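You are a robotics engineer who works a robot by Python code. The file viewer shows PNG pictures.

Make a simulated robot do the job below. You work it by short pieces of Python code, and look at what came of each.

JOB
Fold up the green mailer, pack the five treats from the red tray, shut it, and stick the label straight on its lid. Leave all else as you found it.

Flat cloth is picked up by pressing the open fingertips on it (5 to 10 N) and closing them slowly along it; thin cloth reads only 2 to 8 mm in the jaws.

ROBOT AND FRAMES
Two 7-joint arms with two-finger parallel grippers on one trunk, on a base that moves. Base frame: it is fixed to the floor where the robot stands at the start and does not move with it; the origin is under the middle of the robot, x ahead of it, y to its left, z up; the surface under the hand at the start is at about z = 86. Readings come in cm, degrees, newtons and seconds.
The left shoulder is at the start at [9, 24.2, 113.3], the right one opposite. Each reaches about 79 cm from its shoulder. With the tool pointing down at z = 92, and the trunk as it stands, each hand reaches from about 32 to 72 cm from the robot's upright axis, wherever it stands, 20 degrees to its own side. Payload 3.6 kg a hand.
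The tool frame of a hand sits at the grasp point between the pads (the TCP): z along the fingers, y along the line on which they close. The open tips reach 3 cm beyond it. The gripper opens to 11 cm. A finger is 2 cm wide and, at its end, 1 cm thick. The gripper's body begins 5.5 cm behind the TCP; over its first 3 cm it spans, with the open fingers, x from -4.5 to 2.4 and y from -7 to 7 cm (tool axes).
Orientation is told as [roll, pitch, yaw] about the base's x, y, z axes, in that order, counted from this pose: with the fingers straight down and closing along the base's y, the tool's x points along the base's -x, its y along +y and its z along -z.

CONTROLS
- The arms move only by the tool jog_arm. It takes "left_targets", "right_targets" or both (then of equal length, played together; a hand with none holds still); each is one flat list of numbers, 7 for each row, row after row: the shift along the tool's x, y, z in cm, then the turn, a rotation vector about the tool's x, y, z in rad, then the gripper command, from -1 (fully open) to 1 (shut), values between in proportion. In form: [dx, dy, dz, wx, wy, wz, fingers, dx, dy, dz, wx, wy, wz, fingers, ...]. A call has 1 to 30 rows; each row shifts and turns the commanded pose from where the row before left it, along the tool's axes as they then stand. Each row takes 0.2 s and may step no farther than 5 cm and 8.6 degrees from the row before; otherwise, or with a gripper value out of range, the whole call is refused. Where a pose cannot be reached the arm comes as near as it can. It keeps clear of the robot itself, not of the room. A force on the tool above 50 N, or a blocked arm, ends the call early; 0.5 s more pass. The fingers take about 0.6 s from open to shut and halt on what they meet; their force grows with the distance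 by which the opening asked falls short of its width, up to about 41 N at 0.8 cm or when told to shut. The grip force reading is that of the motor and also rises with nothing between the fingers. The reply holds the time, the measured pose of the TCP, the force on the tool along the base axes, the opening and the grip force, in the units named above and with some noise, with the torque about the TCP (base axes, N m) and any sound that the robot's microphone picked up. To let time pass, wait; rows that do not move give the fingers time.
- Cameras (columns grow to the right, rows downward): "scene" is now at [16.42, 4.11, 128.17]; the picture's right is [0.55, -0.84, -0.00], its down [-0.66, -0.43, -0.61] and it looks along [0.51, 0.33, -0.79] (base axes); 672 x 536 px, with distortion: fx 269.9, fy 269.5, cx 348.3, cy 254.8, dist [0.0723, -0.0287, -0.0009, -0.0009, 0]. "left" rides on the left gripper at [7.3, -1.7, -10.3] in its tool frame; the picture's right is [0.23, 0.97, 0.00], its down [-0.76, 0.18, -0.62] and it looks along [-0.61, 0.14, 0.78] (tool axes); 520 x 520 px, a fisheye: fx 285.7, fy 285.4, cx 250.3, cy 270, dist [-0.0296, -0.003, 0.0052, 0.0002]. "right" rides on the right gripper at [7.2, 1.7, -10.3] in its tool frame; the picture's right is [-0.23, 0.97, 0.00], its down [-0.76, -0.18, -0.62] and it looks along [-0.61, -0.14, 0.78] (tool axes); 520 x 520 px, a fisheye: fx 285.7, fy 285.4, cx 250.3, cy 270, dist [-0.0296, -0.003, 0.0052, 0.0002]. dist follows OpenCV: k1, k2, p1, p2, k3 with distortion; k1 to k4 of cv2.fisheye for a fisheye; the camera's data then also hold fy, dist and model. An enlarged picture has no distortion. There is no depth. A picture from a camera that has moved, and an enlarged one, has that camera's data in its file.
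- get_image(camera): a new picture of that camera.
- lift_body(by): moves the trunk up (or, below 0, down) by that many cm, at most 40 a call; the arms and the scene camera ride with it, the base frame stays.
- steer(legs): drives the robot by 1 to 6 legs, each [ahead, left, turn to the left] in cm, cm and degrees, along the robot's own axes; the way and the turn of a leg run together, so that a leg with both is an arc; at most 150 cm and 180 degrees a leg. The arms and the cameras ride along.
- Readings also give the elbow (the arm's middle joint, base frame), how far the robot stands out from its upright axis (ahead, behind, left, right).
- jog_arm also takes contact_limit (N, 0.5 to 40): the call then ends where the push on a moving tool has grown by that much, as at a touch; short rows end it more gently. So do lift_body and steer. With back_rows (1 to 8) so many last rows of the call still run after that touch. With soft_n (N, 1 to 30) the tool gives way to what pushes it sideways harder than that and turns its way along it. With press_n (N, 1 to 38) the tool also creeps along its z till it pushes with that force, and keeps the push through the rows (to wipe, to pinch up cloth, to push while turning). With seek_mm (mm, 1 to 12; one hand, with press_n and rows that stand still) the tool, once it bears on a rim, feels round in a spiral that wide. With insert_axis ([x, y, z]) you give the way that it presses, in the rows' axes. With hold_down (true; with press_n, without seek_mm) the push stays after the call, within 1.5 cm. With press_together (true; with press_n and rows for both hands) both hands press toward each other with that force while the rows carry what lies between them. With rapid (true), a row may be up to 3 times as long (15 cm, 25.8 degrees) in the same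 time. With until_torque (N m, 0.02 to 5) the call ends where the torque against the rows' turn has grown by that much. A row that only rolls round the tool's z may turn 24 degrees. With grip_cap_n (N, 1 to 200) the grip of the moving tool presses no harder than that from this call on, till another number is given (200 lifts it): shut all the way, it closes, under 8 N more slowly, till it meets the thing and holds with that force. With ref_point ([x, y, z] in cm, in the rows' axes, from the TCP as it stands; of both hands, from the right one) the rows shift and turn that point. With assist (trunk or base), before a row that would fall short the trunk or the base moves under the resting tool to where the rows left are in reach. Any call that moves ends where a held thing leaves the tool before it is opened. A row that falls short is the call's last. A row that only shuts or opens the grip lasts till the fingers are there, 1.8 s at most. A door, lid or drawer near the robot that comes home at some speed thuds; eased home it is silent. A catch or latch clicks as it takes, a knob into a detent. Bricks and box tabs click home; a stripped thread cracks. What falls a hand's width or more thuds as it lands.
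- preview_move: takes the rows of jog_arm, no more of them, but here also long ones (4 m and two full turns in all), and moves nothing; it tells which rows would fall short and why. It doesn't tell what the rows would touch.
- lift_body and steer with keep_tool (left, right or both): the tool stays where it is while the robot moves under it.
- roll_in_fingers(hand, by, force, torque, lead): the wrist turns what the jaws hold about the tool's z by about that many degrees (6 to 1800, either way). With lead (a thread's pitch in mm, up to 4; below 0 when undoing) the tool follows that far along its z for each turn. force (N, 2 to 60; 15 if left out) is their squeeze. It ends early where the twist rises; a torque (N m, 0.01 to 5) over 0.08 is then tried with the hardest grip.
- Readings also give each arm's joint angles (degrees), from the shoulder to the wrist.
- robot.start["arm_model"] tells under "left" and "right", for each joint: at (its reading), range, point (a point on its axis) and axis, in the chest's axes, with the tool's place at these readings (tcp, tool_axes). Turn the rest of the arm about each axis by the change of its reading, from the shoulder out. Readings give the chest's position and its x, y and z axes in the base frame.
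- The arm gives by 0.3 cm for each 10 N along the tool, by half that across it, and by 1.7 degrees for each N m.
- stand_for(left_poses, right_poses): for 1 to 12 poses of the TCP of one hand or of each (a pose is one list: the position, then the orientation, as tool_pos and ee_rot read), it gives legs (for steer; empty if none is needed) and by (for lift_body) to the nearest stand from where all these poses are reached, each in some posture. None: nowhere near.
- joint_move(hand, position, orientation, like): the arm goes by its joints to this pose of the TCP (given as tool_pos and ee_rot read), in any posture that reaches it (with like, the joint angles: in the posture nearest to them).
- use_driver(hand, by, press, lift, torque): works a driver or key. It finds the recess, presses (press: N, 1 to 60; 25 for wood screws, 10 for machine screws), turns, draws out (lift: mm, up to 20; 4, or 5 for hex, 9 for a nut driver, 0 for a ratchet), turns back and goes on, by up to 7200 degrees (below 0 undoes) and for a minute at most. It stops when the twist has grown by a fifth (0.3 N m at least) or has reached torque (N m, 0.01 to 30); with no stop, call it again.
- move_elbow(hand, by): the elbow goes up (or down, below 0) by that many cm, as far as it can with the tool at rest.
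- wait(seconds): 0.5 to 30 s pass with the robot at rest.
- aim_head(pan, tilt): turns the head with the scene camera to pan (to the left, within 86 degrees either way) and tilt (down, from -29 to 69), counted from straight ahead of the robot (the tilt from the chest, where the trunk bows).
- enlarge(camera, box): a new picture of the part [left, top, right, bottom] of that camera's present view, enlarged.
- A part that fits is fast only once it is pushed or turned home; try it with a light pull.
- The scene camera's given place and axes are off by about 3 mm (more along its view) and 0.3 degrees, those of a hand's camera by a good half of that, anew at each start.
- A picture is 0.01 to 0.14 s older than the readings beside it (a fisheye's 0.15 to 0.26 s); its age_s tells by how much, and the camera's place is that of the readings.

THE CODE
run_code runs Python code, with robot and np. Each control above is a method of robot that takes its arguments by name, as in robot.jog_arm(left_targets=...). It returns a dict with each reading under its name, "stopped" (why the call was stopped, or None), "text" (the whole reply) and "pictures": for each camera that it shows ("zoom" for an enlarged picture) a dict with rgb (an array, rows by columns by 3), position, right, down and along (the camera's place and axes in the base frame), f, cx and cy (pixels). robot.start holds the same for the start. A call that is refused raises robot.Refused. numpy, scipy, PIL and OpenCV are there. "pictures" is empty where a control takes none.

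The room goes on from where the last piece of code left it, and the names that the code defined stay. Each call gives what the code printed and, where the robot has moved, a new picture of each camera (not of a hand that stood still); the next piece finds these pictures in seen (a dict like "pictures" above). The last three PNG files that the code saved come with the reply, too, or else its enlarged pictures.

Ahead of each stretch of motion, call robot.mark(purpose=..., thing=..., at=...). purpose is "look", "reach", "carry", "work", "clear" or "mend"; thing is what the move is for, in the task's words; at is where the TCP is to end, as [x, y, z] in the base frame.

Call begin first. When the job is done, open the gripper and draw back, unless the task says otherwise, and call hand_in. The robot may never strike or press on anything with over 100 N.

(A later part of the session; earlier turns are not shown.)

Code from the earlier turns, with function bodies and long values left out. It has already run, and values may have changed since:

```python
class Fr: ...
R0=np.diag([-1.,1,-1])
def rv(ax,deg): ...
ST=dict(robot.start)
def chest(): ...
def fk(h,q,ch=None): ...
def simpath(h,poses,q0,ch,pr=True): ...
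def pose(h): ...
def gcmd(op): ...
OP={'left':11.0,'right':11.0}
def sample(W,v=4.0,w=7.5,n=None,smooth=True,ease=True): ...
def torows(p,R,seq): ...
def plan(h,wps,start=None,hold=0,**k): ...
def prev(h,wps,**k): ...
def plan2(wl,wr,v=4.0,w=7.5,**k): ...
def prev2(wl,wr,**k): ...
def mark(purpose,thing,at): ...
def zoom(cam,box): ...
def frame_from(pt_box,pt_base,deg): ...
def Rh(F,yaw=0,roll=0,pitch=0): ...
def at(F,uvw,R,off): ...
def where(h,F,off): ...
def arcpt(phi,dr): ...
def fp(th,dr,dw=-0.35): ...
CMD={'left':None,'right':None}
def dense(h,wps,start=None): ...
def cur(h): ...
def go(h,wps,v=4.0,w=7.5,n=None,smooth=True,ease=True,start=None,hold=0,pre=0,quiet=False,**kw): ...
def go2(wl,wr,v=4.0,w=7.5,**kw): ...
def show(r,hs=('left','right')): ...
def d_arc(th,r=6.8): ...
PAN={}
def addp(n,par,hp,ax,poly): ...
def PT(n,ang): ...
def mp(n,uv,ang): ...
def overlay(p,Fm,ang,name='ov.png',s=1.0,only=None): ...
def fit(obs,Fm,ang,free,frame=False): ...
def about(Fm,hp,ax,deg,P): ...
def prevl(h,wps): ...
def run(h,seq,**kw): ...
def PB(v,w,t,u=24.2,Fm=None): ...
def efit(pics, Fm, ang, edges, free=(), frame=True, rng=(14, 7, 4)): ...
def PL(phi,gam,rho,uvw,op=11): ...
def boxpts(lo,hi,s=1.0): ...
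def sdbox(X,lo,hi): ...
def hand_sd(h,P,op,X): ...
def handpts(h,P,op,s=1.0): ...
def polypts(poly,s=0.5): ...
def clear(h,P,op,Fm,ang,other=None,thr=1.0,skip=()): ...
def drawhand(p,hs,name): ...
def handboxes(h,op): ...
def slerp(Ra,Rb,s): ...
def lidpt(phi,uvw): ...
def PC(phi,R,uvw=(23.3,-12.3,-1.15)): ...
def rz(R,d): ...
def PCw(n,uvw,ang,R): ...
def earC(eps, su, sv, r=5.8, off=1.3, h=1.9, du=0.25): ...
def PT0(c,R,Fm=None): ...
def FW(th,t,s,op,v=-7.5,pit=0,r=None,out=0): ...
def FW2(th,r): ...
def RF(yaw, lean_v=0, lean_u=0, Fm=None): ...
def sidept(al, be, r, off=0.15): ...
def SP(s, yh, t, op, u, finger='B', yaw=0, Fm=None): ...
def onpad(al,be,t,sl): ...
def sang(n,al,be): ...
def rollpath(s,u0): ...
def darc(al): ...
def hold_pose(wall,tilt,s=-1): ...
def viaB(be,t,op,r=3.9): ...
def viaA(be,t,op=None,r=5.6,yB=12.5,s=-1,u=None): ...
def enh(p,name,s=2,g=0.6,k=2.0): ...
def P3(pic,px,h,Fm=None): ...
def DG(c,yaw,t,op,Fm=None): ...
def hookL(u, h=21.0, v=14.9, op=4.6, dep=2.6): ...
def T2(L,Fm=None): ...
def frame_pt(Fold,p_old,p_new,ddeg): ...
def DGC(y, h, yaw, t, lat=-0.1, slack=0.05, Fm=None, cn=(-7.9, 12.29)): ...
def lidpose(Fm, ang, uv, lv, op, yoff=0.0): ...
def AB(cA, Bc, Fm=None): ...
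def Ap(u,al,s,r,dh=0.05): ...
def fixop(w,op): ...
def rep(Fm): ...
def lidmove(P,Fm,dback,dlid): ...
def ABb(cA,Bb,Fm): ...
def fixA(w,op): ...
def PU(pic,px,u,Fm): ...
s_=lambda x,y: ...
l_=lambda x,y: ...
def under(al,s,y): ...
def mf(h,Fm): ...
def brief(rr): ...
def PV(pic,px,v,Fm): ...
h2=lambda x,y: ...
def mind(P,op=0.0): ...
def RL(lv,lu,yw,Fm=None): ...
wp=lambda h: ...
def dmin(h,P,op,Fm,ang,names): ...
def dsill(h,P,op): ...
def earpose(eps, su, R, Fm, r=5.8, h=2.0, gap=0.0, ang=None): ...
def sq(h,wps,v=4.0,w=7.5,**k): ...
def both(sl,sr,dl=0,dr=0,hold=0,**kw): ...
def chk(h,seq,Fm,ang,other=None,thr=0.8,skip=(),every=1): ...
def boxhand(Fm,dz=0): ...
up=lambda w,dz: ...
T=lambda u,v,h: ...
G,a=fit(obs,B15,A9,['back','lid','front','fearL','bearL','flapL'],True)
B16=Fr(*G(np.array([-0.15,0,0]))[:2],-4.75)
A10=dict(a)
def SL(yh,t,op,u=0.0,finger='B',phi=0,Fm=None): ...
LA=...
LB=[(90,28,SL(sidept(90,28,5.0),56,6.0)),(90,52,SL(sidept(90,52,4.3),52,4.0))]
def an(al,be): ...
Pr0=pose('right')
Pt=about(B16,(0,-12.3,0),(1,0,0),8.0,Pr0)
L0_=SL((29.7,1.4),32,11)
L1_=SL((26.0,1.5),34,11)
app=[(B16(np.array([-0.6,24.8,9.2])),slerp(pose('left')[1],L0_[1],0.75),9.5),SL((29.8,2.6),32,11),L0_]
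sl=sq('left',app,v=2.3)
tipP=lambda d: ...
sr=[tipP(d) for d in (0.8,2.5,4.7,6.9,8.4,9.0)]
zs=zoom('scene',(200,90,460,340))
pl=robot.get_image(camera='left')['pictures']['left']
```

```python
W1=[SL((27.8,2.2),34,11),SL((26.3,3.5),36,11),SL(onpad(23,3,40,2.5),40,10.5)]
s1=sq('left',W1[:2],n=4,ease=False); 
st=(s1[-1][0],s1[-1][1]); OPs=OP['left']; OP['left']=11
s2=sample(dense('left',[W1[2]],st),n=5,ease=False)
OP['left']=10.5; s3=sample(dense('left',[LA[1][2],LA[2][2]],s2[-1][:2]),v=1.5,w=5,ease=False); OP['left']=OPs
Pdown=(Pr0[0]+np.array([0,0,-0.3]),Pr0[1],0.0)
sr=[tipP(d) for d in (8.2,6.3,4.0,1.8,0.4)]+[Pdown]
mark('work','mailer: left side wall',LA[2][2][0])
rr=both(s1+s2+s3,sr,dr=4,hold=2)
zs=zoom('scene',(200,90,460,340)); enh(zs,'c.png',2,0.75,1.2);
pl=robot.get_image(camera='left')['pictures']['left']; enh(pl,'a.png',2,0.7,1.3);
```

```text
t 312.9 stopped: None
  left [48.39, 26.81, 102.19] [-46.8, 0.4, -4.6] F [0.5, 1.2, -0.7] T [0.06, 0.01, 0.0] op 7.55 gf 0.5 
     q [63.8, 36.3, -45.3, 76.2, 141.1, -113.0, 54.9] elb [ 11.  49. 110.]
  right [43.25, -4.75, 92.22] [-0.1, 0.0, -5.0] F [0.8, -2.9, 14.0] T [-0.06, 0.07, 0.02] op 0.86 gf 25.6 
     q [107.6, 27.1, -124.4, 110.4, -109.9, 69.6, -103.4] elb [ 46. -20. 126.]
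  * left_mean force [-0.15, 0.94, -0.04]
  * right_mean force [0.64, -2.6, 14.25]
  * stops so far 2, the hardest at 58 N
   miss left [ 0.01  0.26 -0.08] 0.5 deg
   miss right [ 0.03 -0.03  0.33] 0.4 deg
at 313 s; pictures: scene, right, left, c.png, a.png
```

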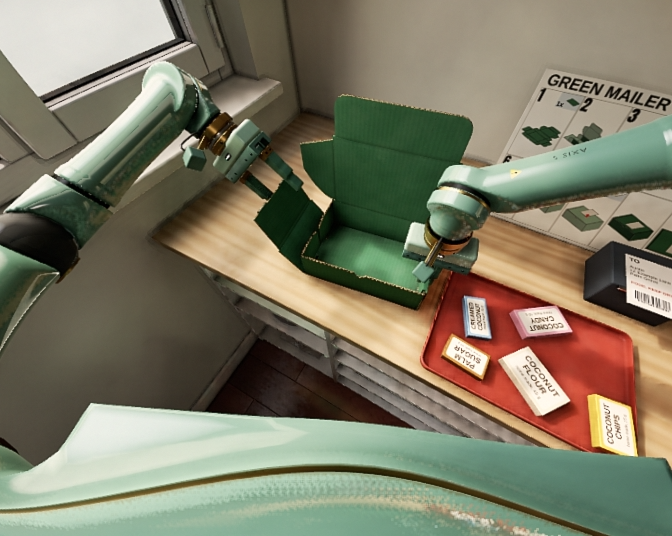

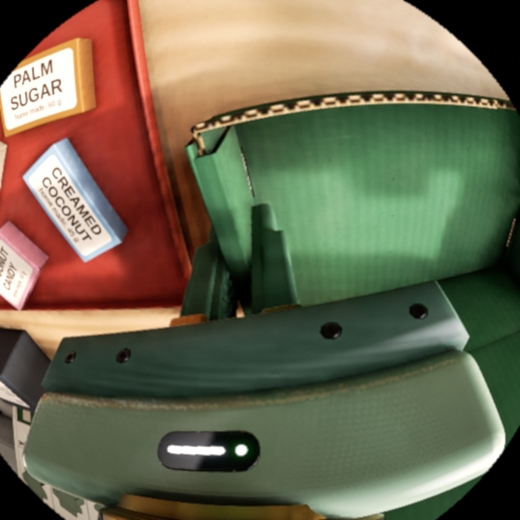

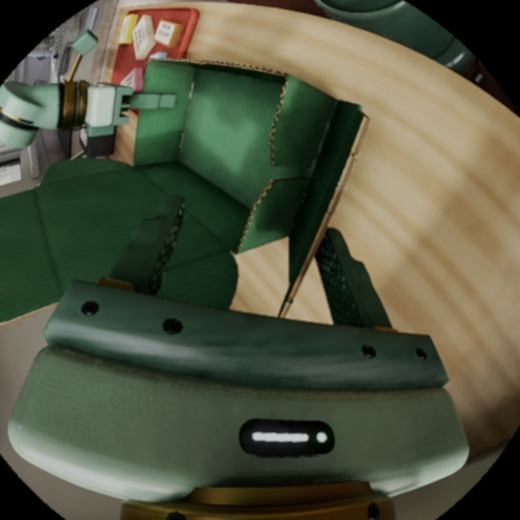

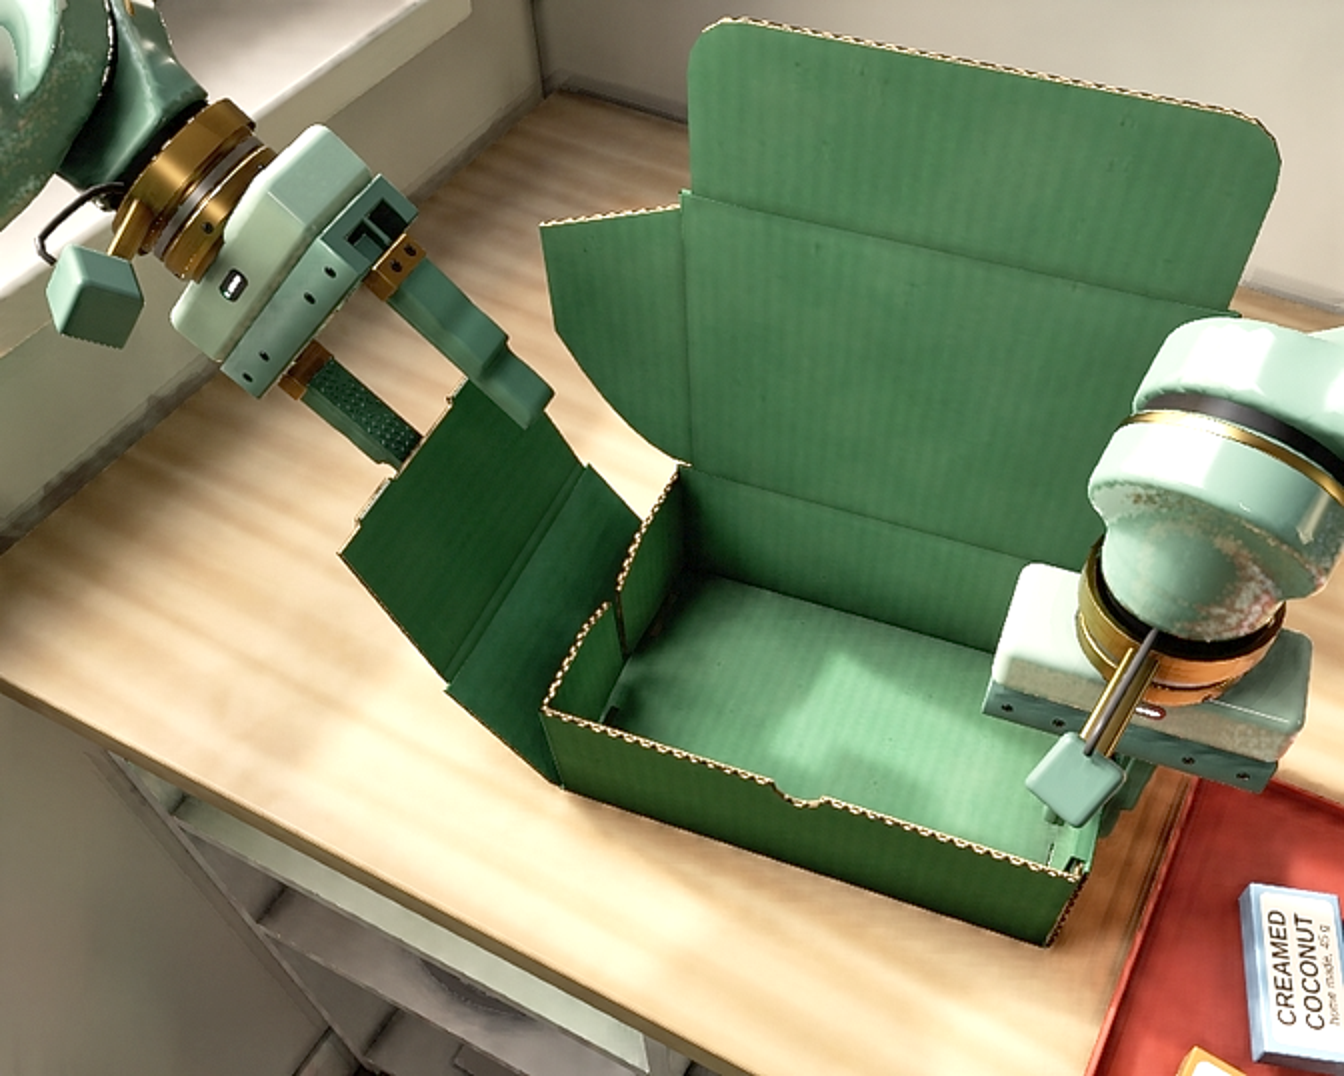

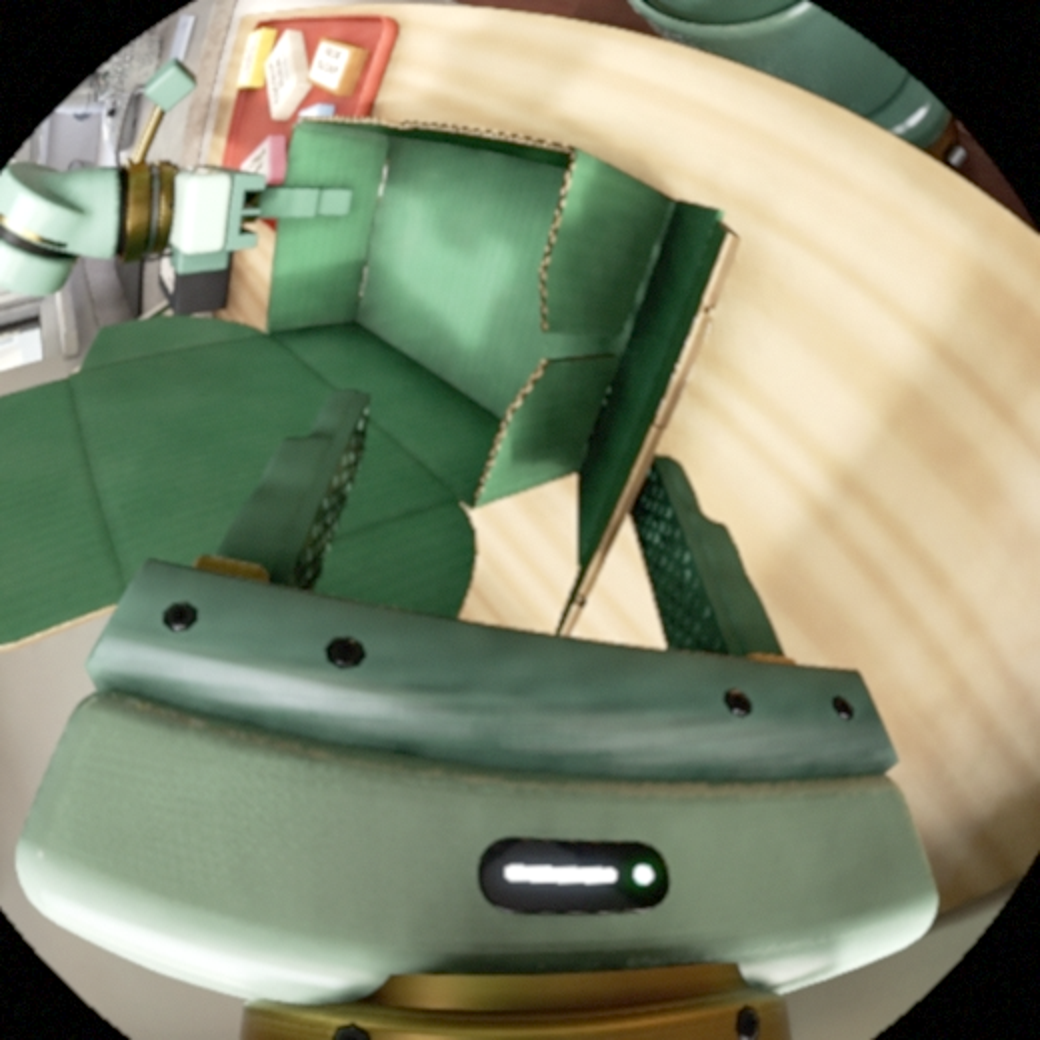

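```python
mark('work','mailer: left side wall',LA[4][2][0])
rr=go('left',[LA[3][2],LA[4][2]],v=1.3,w=5,hold=2)
zs=zoom('scene',(200,90,460,340)); enh(zs,'c.png',2,0.75,1.2);
pl=robot.get_image(camera='left')['pictures']['left']; enh(pl,'a.png',2,0.7,1.3);
```

```text
t 315.1 stopped: None
  left [47.86, 19.3, 104.04] [-54.0, 0.4, -4.6] F [-0.2, 0.5, -0.5] T [0.05, -0.01, 0.0] op 6.56 gf 0.4 
     q [60.8, 30.9, -43.2, 82.8, 138.5, -105.6, 59.4] elb [ 13.  47. 107.]
  * left_mean force [-0.18, 0.37, -0.06]
  * right_mean force [1.13, -2.4, 13.65]
  * stops so far 2, the hardest at 58 N
   rows 11 miss [ 0.1   0.26 -0.23] 0.4 deg
at 315 s; pictures: scene, left, c.png, a.png
```

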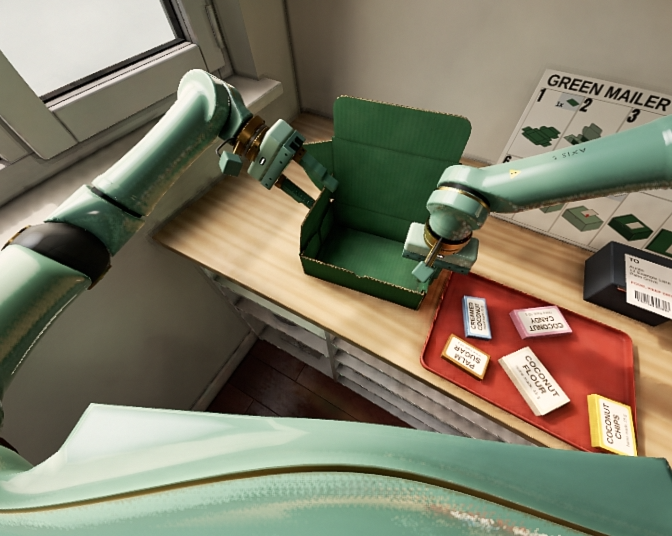

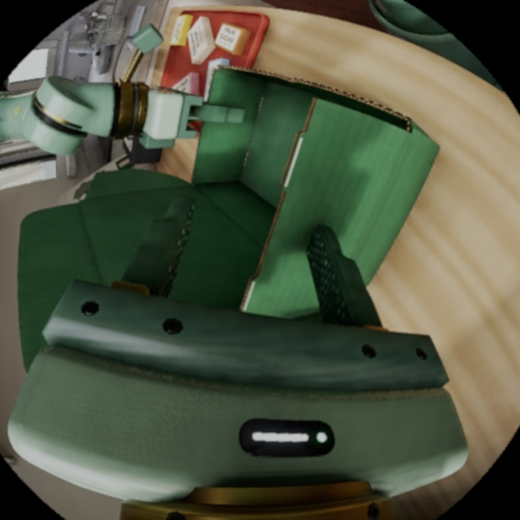

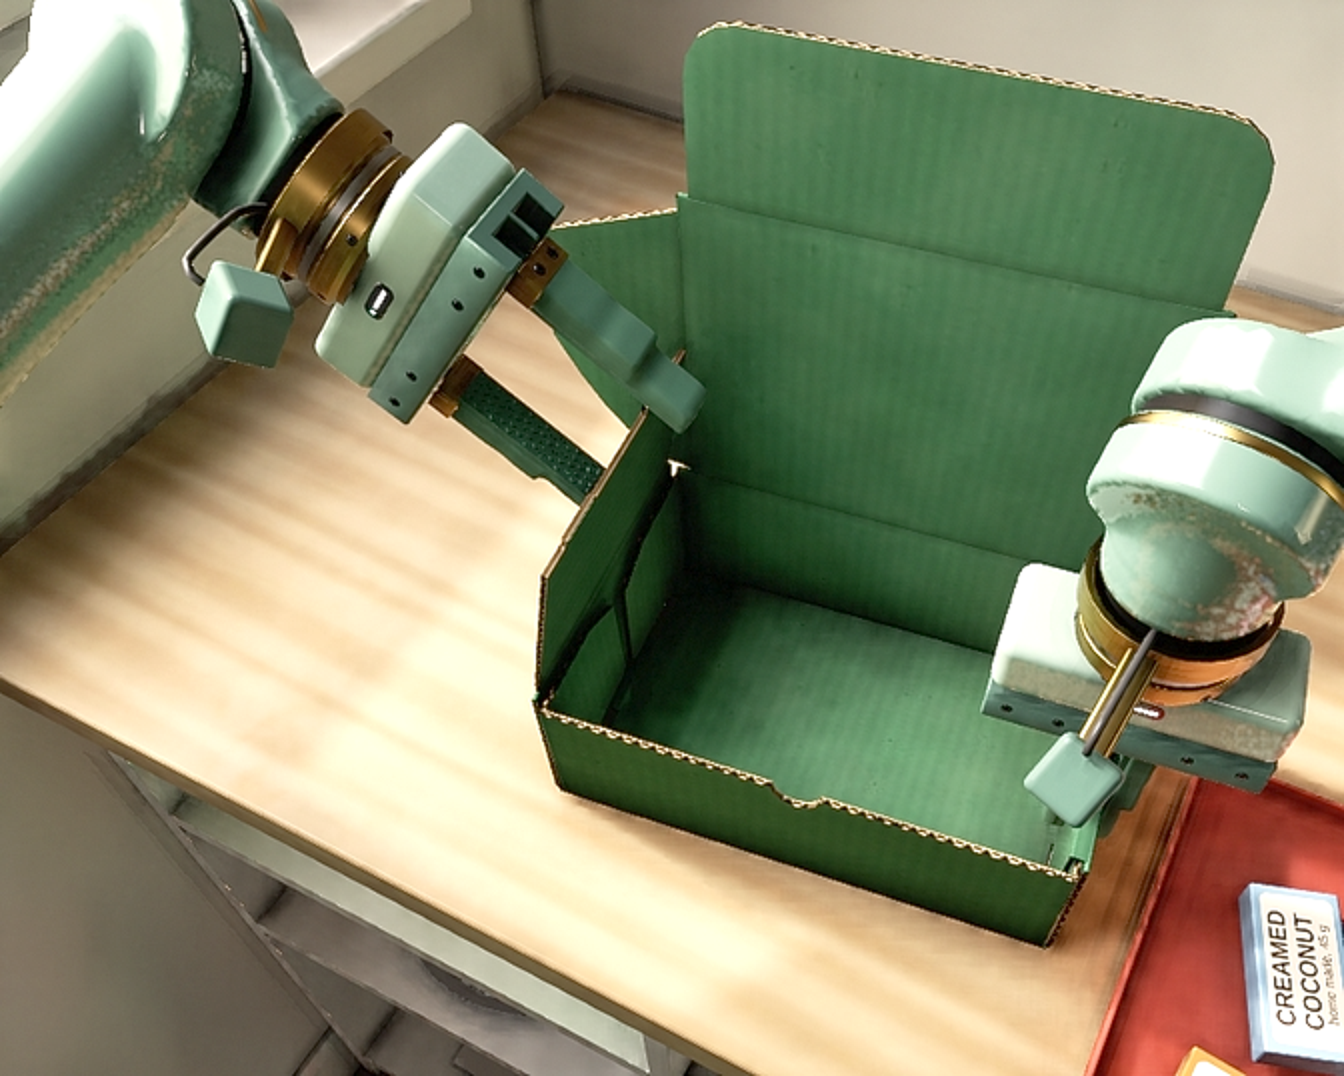

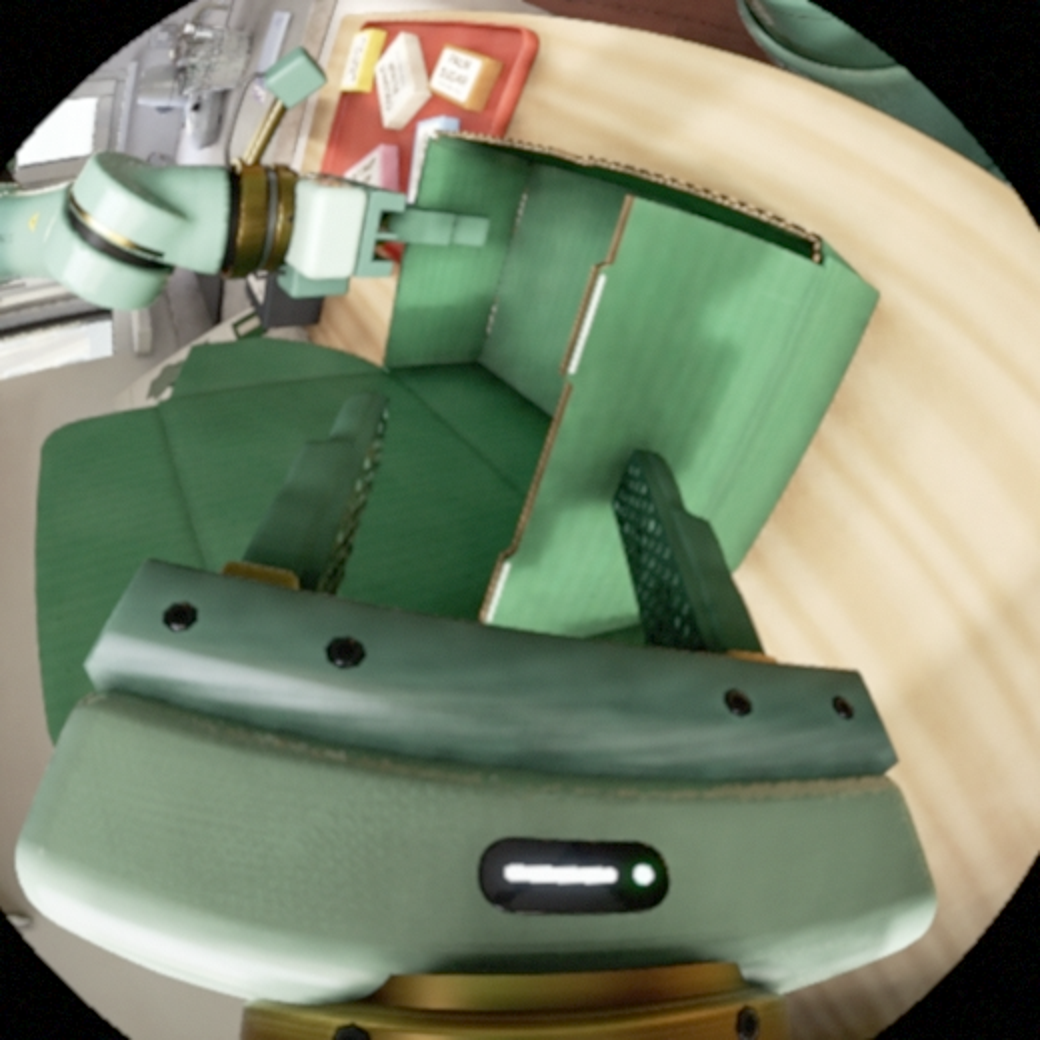

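```python
def VA(be,t,op=None,r=5.7,yB=12.4,u=0.0,phi=0,dh=0.0):
    A=sidept(90,be,r)+np.array([0,dh]); return SL(A,t,op if op is not None else (yB-A[0])/np.cos(np.radians(t)),u,'A',phi)
C=[(28,SL(sidept(90,28,4.8),56,6.0)),(52,SL(sidept(90,52,3.7),50,3.4)),(62,VA(62,30,2.4)),(67,VA(67,19,7.6)),(76,VA(76,28,yB=12.7)),(90,VA(90,24,yB=12.45))]
for be,w in C:
    print(be,np.round(B16.inv(w[0]),1),round(w[2],1),'B',np.round(B16.inv(w[0]+w[1]@np.array([0,w[2]/2,3])),1),clear('left',w[:2],w[2],B16,an(90,be),other=('right',pose('right'),0.9),thr=0.9))
```

```text
28 [ 0.  10.7 17.1] 6.0 B [ 0.   9.9 12.9] ['fA/innL 0.2']
52 [-0.  10.2 14.2] 3.4 B [-0.   9.  10.9] ['fA/innL -0.0', 'fB/innL 0.8']
62 [ 0.   9.4 13.3] 2.4 B [-0.   8.9 10.1] ['fA/innL -0.0', 'fB/innL 0.1']
67 [ 0.  11.2 12.5] 7.6 B [ 0.  13.8  8.4] ['fB/innL 0.0']
76 [ 0.  10.9 10.9] 7.3 B [ 0.  12.7  6.6] ['fA/fearL 0.8', 'fA/bearL 0.8', 'fA/outL 0.6', 'fB/innL 0.2']
90 [ 0.  10.4  9.9] 7.1 B [ 0.  12.4  5.7] ['fA/fearL 0.5', 'fA/bearL 0.5', 'fA/outL 0.3', 'fB/innL 0.2']
at 315 s; pictures: none, as the robot has not moved
```

```python
C[3]=(67,VA(67,18,6.9))
s=[]; st=None; OP0=OP['left']
def chain(h,segs):
    out=[]; st=cur(h); o0=OP[h]
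    for wps,kw in segs:
        q=sample(dense(h,wps,st),**kw); out+=q; st=q[-1][:2]; OP[h]=q[-1][2]
    OP[h]=o0; return out
s=chain('left',[([C[0][1],C[1][1]],dict(v=1.3,w=5,ease=False)),([C[2][1]],dict(n=4,ease=False)),([C[3][1]],dict(n=4,ease=False)),([C[3][1]],dict(n=1,ease=False)),([C[4][1],C[5][1]],dict(n=5,ease=False)),([C[5][1]],dict(n=2,ease=False))])
print(len(s))
mark('work','mailer: left inner wall',C[5][1][0])
rr=run('left',s)
zs=zoom('scene',(260,150,400,300)); enh(zs,'c.png',2,0.75,1.2);
pl=robot.get_image(camera='left')['pictures']['left']; enh(pl,'a.png',2,0.7,1.3);
```

```text
20
t 319.2 stopped: None
  left [47.76, 18.13, 97.64] [-21.7, -0.1, -4.2] F [-4.3, 8.1, 46.3] T [1.58, 0.13, 0.04] op 6.94 gf 0.0 
     q [67.7, 27.1, -59.1, 87.8, 116.5, -110.9, 74.1] elb [ 15.  46. 109.]
  * left_mean force [-4.89, 9.29, 47.02]
  * right_mean force [7.35, -1.87, 11.36]
  * stops so far 2, the hardest at 58 N
   miss [0.13 0.65 1.68]
at 319 s; pictures: scene, left, c.png, a.png
```

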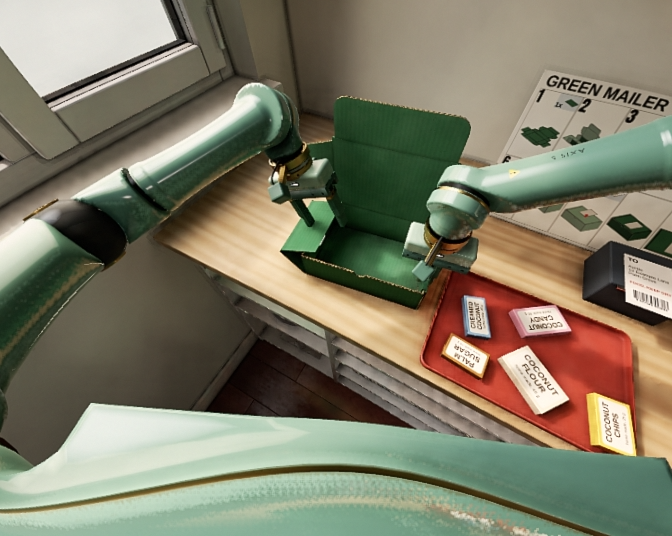

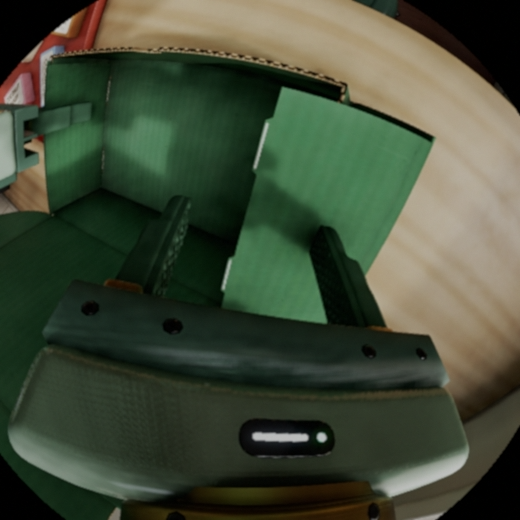

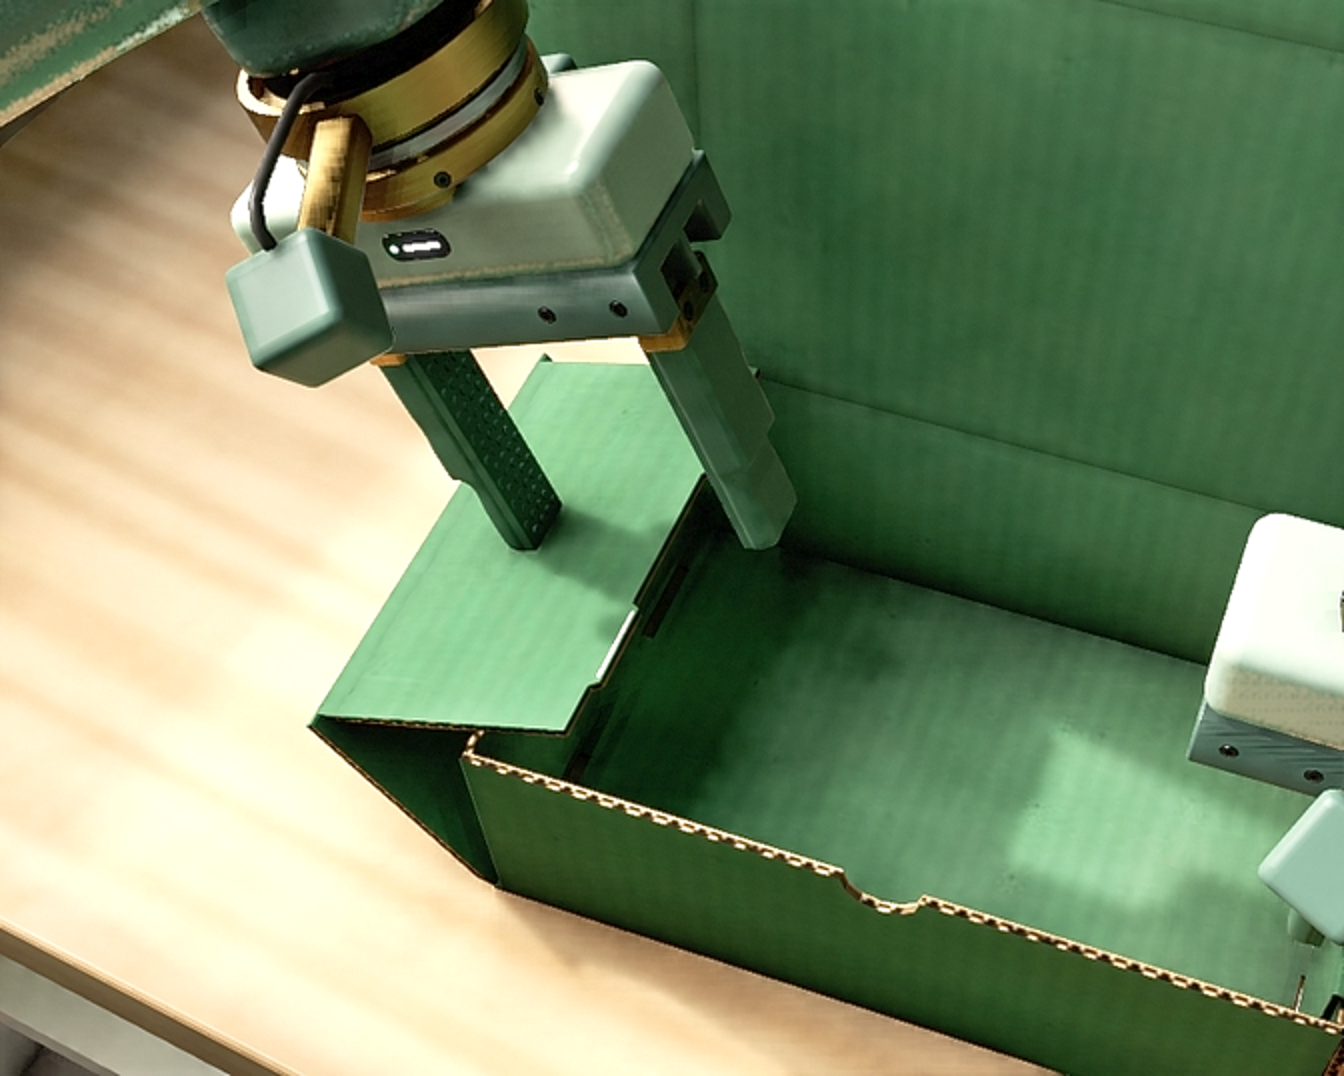

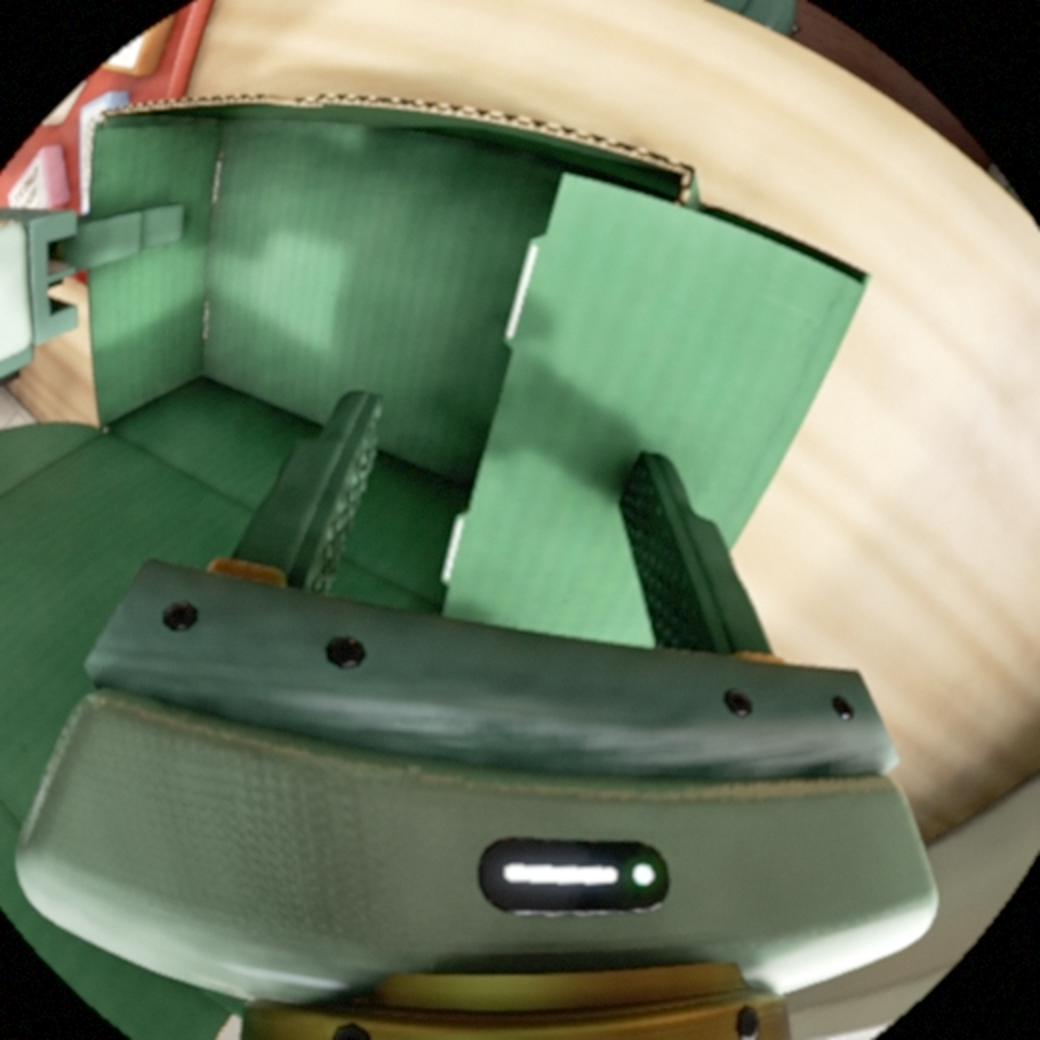

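```python
CMD['left']=C[5][1][:2]
fe=T2([(zs,567/2,730/2),(pl,563/2,173/2)],B16); cr=T2([(zs,320/2,716/2),(pl,863/2,283/2)],B16); print(fe,cr)
G1,a1=fit([(zs,'innL',(-7.3,28.2),h2(567,730)),(zs,'innL',(-7.6,20.6),h2(320,716)),(zs,'outL',(-8,19.95),h2(311,726)),(zs,'innL',(7.6,20.6),h2(540,363)),(zs,'outL',(8,19.95),h2(545,356)),(zs,'front',(-15.6,11.95),h2(464,754)),(zs,'base',(-7.9,12.15),h2(497,885)),(pl,'innL',(-7.3,28.2),h2(563,173)),(pl,'innL',(-7.6,20.6),h2(863,283)),(pl,'front',(-15.6,11.95),h2(692,170))],B16,an(55,115),['outL','briL','innL','front'],True)
o=ST['left_opening']; print('B pad',where('left',B16,(0,o/2,3)),'B back',where('left',B16,(0,o/2+0.8,3)),'A',where('left',B16,(0,-o/2,3)))
print(mp('innL',[(0,20.6,0.0),(0,28.2,0.0)],a1),mp('innL',[(0,20.6,0.2),(0,28.2,0.2)],a1))
```

```text
[-7.05  9.43  8.62] [-7.43 17.14  6.25]
fit {'outL': np.float64(49.4), 'briL': np.float64(77.8), 'innL': np.float64(38.0), 'front': np.float64(86.7)} [46.94  7.12 86.1 ] -4.71 res [0.26 0.16 0.15 0.3  0.16 0.08 0.05 0.02 0.25 0.19]
B pad [ 0.06 13.21  7.47] B back [ 0.05 13.95  7.17] A [ 0.12  6.76 10.04]
[[ 0.   16.88  6.84]
 [ 0.    9.53  8.77]] [[ 0.   16.83  6.64]
 [ 0.    9.48  8.58]]
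at 319 s; pictures: none, as the robot has not moved
```

```python
pa=SL((13.2,7.62),20,6.9)
pb=SL((13.2,7.62),17,2.7)
pc=SL((10.6,8.3),6,2.7,finger='A')
c0=cur('left'); mid=((c0[0]+pa[0])/2,slerp(c0[1],pa[1],0.5),6.9)
s=[mid,pa]+chain('left',[([pa],dict(n=1)),([pb],dict(n=4,ease=False)),([pb],dict(n=1)),([pc],dict(n=3,ease=False)),([pc],dict(n=3))])[1:]
mark('mend','mailer: left inner wall',pc[0])
rr=run('left',s)
o=ST['left_opening']; print('B pad',where('left',B16,(0,o/2,3)),'A',where('left',B16,(0,-o/2,3)))
zs=zoom('scene',(260,150,400,300)); enh(zs,'c.png',2,0.75,1.2);
pl=robot.get_image(camera='left')['pictures']['left']; enh(pl,'a.png',2,0.7,1.3);
```

```text
t 321.9 stopped: None
  left [47.92, 19.35, 97.49] [-6.5, 0.4, -4.8] F [-1.7, -0.8, 9.6] T [-0.31, 0.04, 0.01] op 2.74 gf 1.1 
     q [74.4, 25.5, -68.5, 88.9, 114.6, -118.7, 83.7] elb [ 17.  46. 112.]
  * left_mean force [-1.89, -0.57, 10.31]
  * right_mean force [1.66, -1.48, 12.64]
  * stops so far 2, the hardest at 58 N
   miss [0.14 0.06 0.25]
B pad [ 0.11 13.35  8.25] A [ 0.11 10.62  8.56]
at 322 s; pictures: scene, left, c.png, a.png
```

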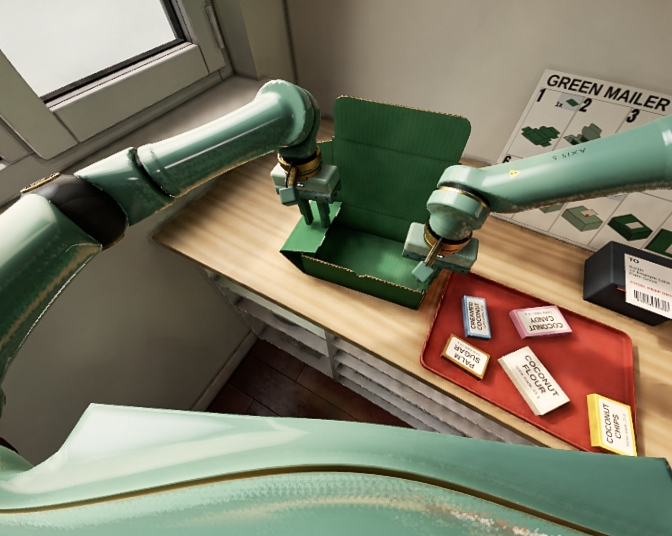

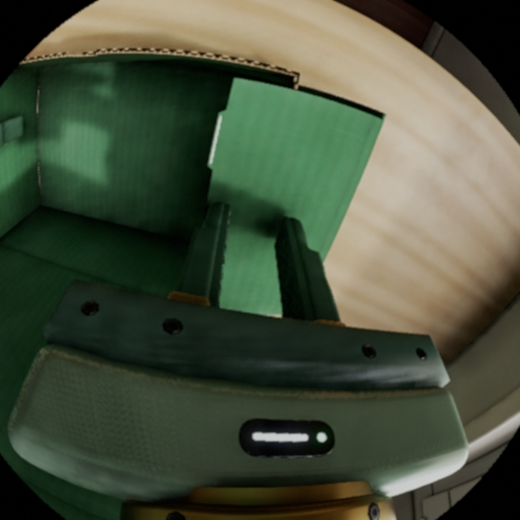

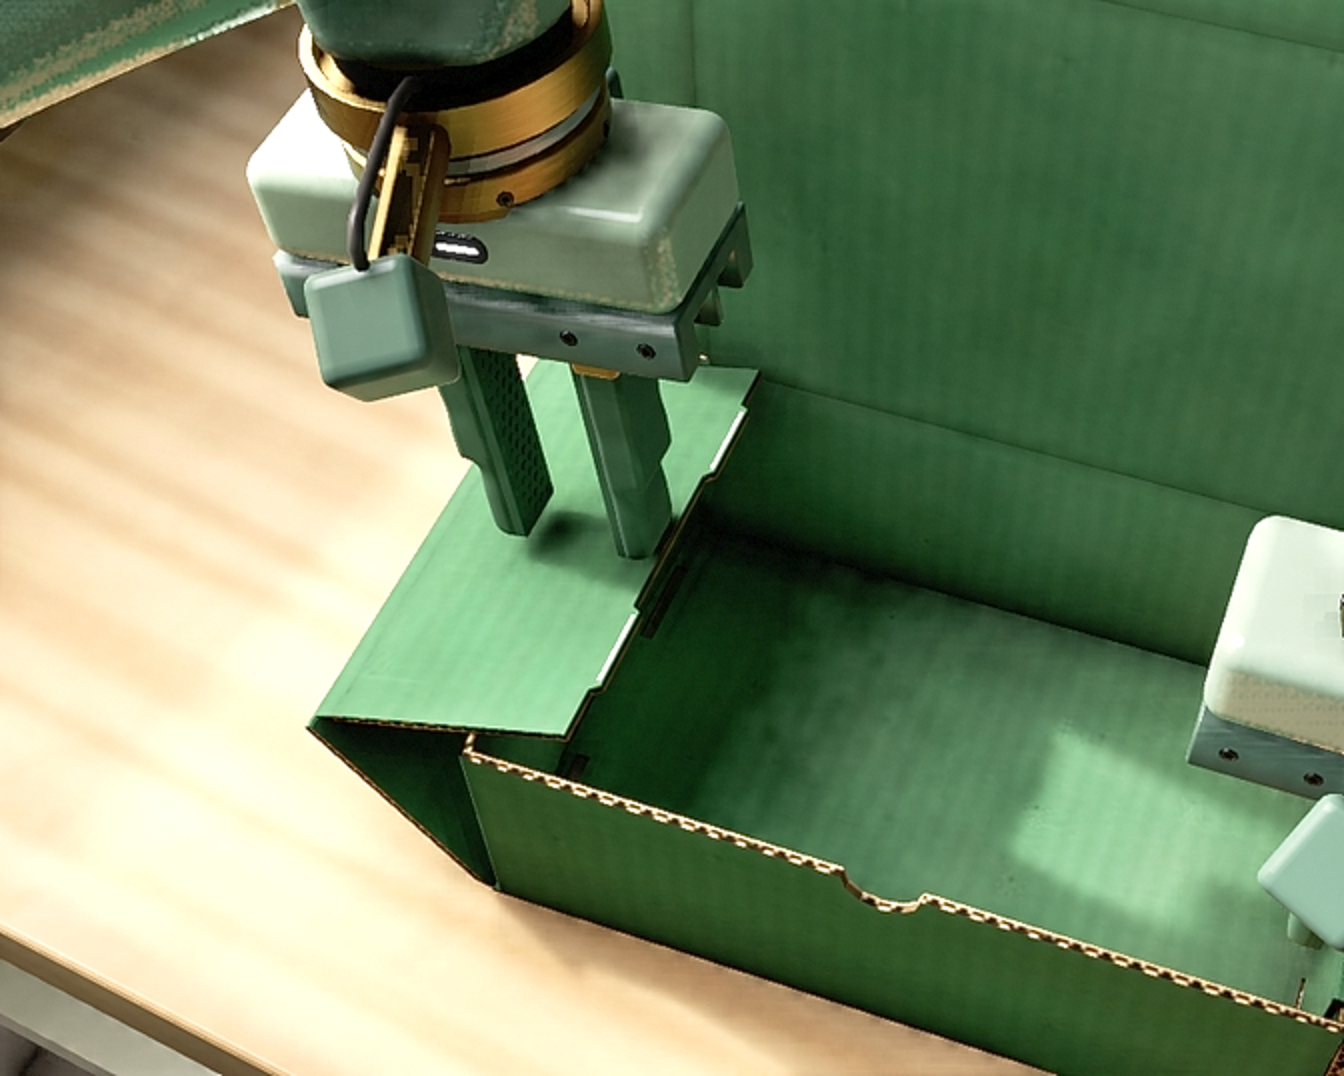

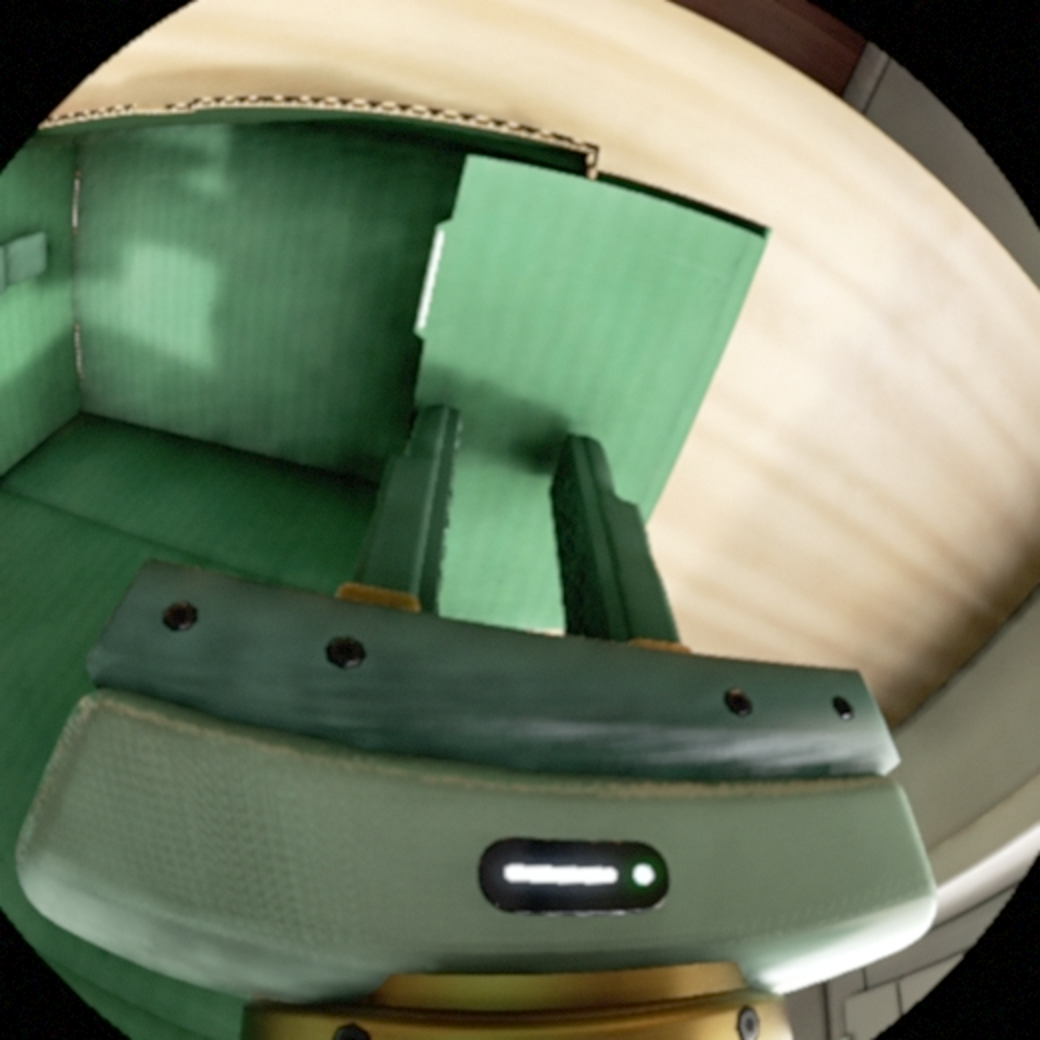

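```python
d1=SL((10.65,8.3),7,8.4,finger='A'); d2=SL((10.65,8.17),20,8.4,finger='A'); d3=SL((10.65,8.2),34,7.3,finger='A')
def lin(f,a,b,n): return [f(*[x+(y-x)*t for x,y in zip(a,b)]) for t in np.linspace(0,1,n+1)[1:]]
fa=lambda y,h,t,op,u=0.0,phi=0.0:SL((y,h),t,op,u,'A',phi)
s=lin(fa,(10.6,8.3,6,2.7),(10.65,8.3,7,8.4),7)+[d1]+lin(fa,(10.65,8.3,7,8.4),(10.65,8.17,22,8.4),3)+lin(fa,(10.65,8.17,22,8.4),(10.65,8.2,34,7.3),3)+[d3]*2
print(dsill('left',d3[:2],7.3),clear('left',d3[:2],7.3,B16,a1,thr=1.0))
mark('mend','mailer: left outer wall',d3[0])
rr=run('left',s)
o=ST['left_opening']; print('B pad',where('left',B16,(0,o/2,3)),'A',where('left',B16,(0,-o/2,3)))
zs=zoom('scene',(250,150,390,300)); enh(zs,'c.png',2,0.75,1.2);
pl=robot.get_image(camera='left')['pictures']['left']; enh(pl,'a.png',2,0.7,1.3);
```

```text
12.2 ['fA/outL 0.7', 'fA/briL 0.7', 'fB/innL -0.0']
t 325.2 stopped: None
  left [47.95, 22.7, 94.81] [-34.5, 0.2, -4.7] F [-1.4, 2.8, 6.1] T [-0.26, 0.03, 0.0] op 7.3 gf 0.7 
     q [59.8, 31.9, -51.1, 81.1, 122.1, -105.6, 56.0] elb [ 12.  47. 107.]
  * left_mean force [-0.2, 2.17, 6.46]
  * right_mean force [0.82, -3.12, 13.17]
  * stops so far 2, the hardest at 58 N
   miss [-0.09  0.32  0.06]
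B pad [-0.13 16.97  4.17] A [-0.11 10.96  8.31]
at 325 s; pictures: scene, left, c.png, a.png
```

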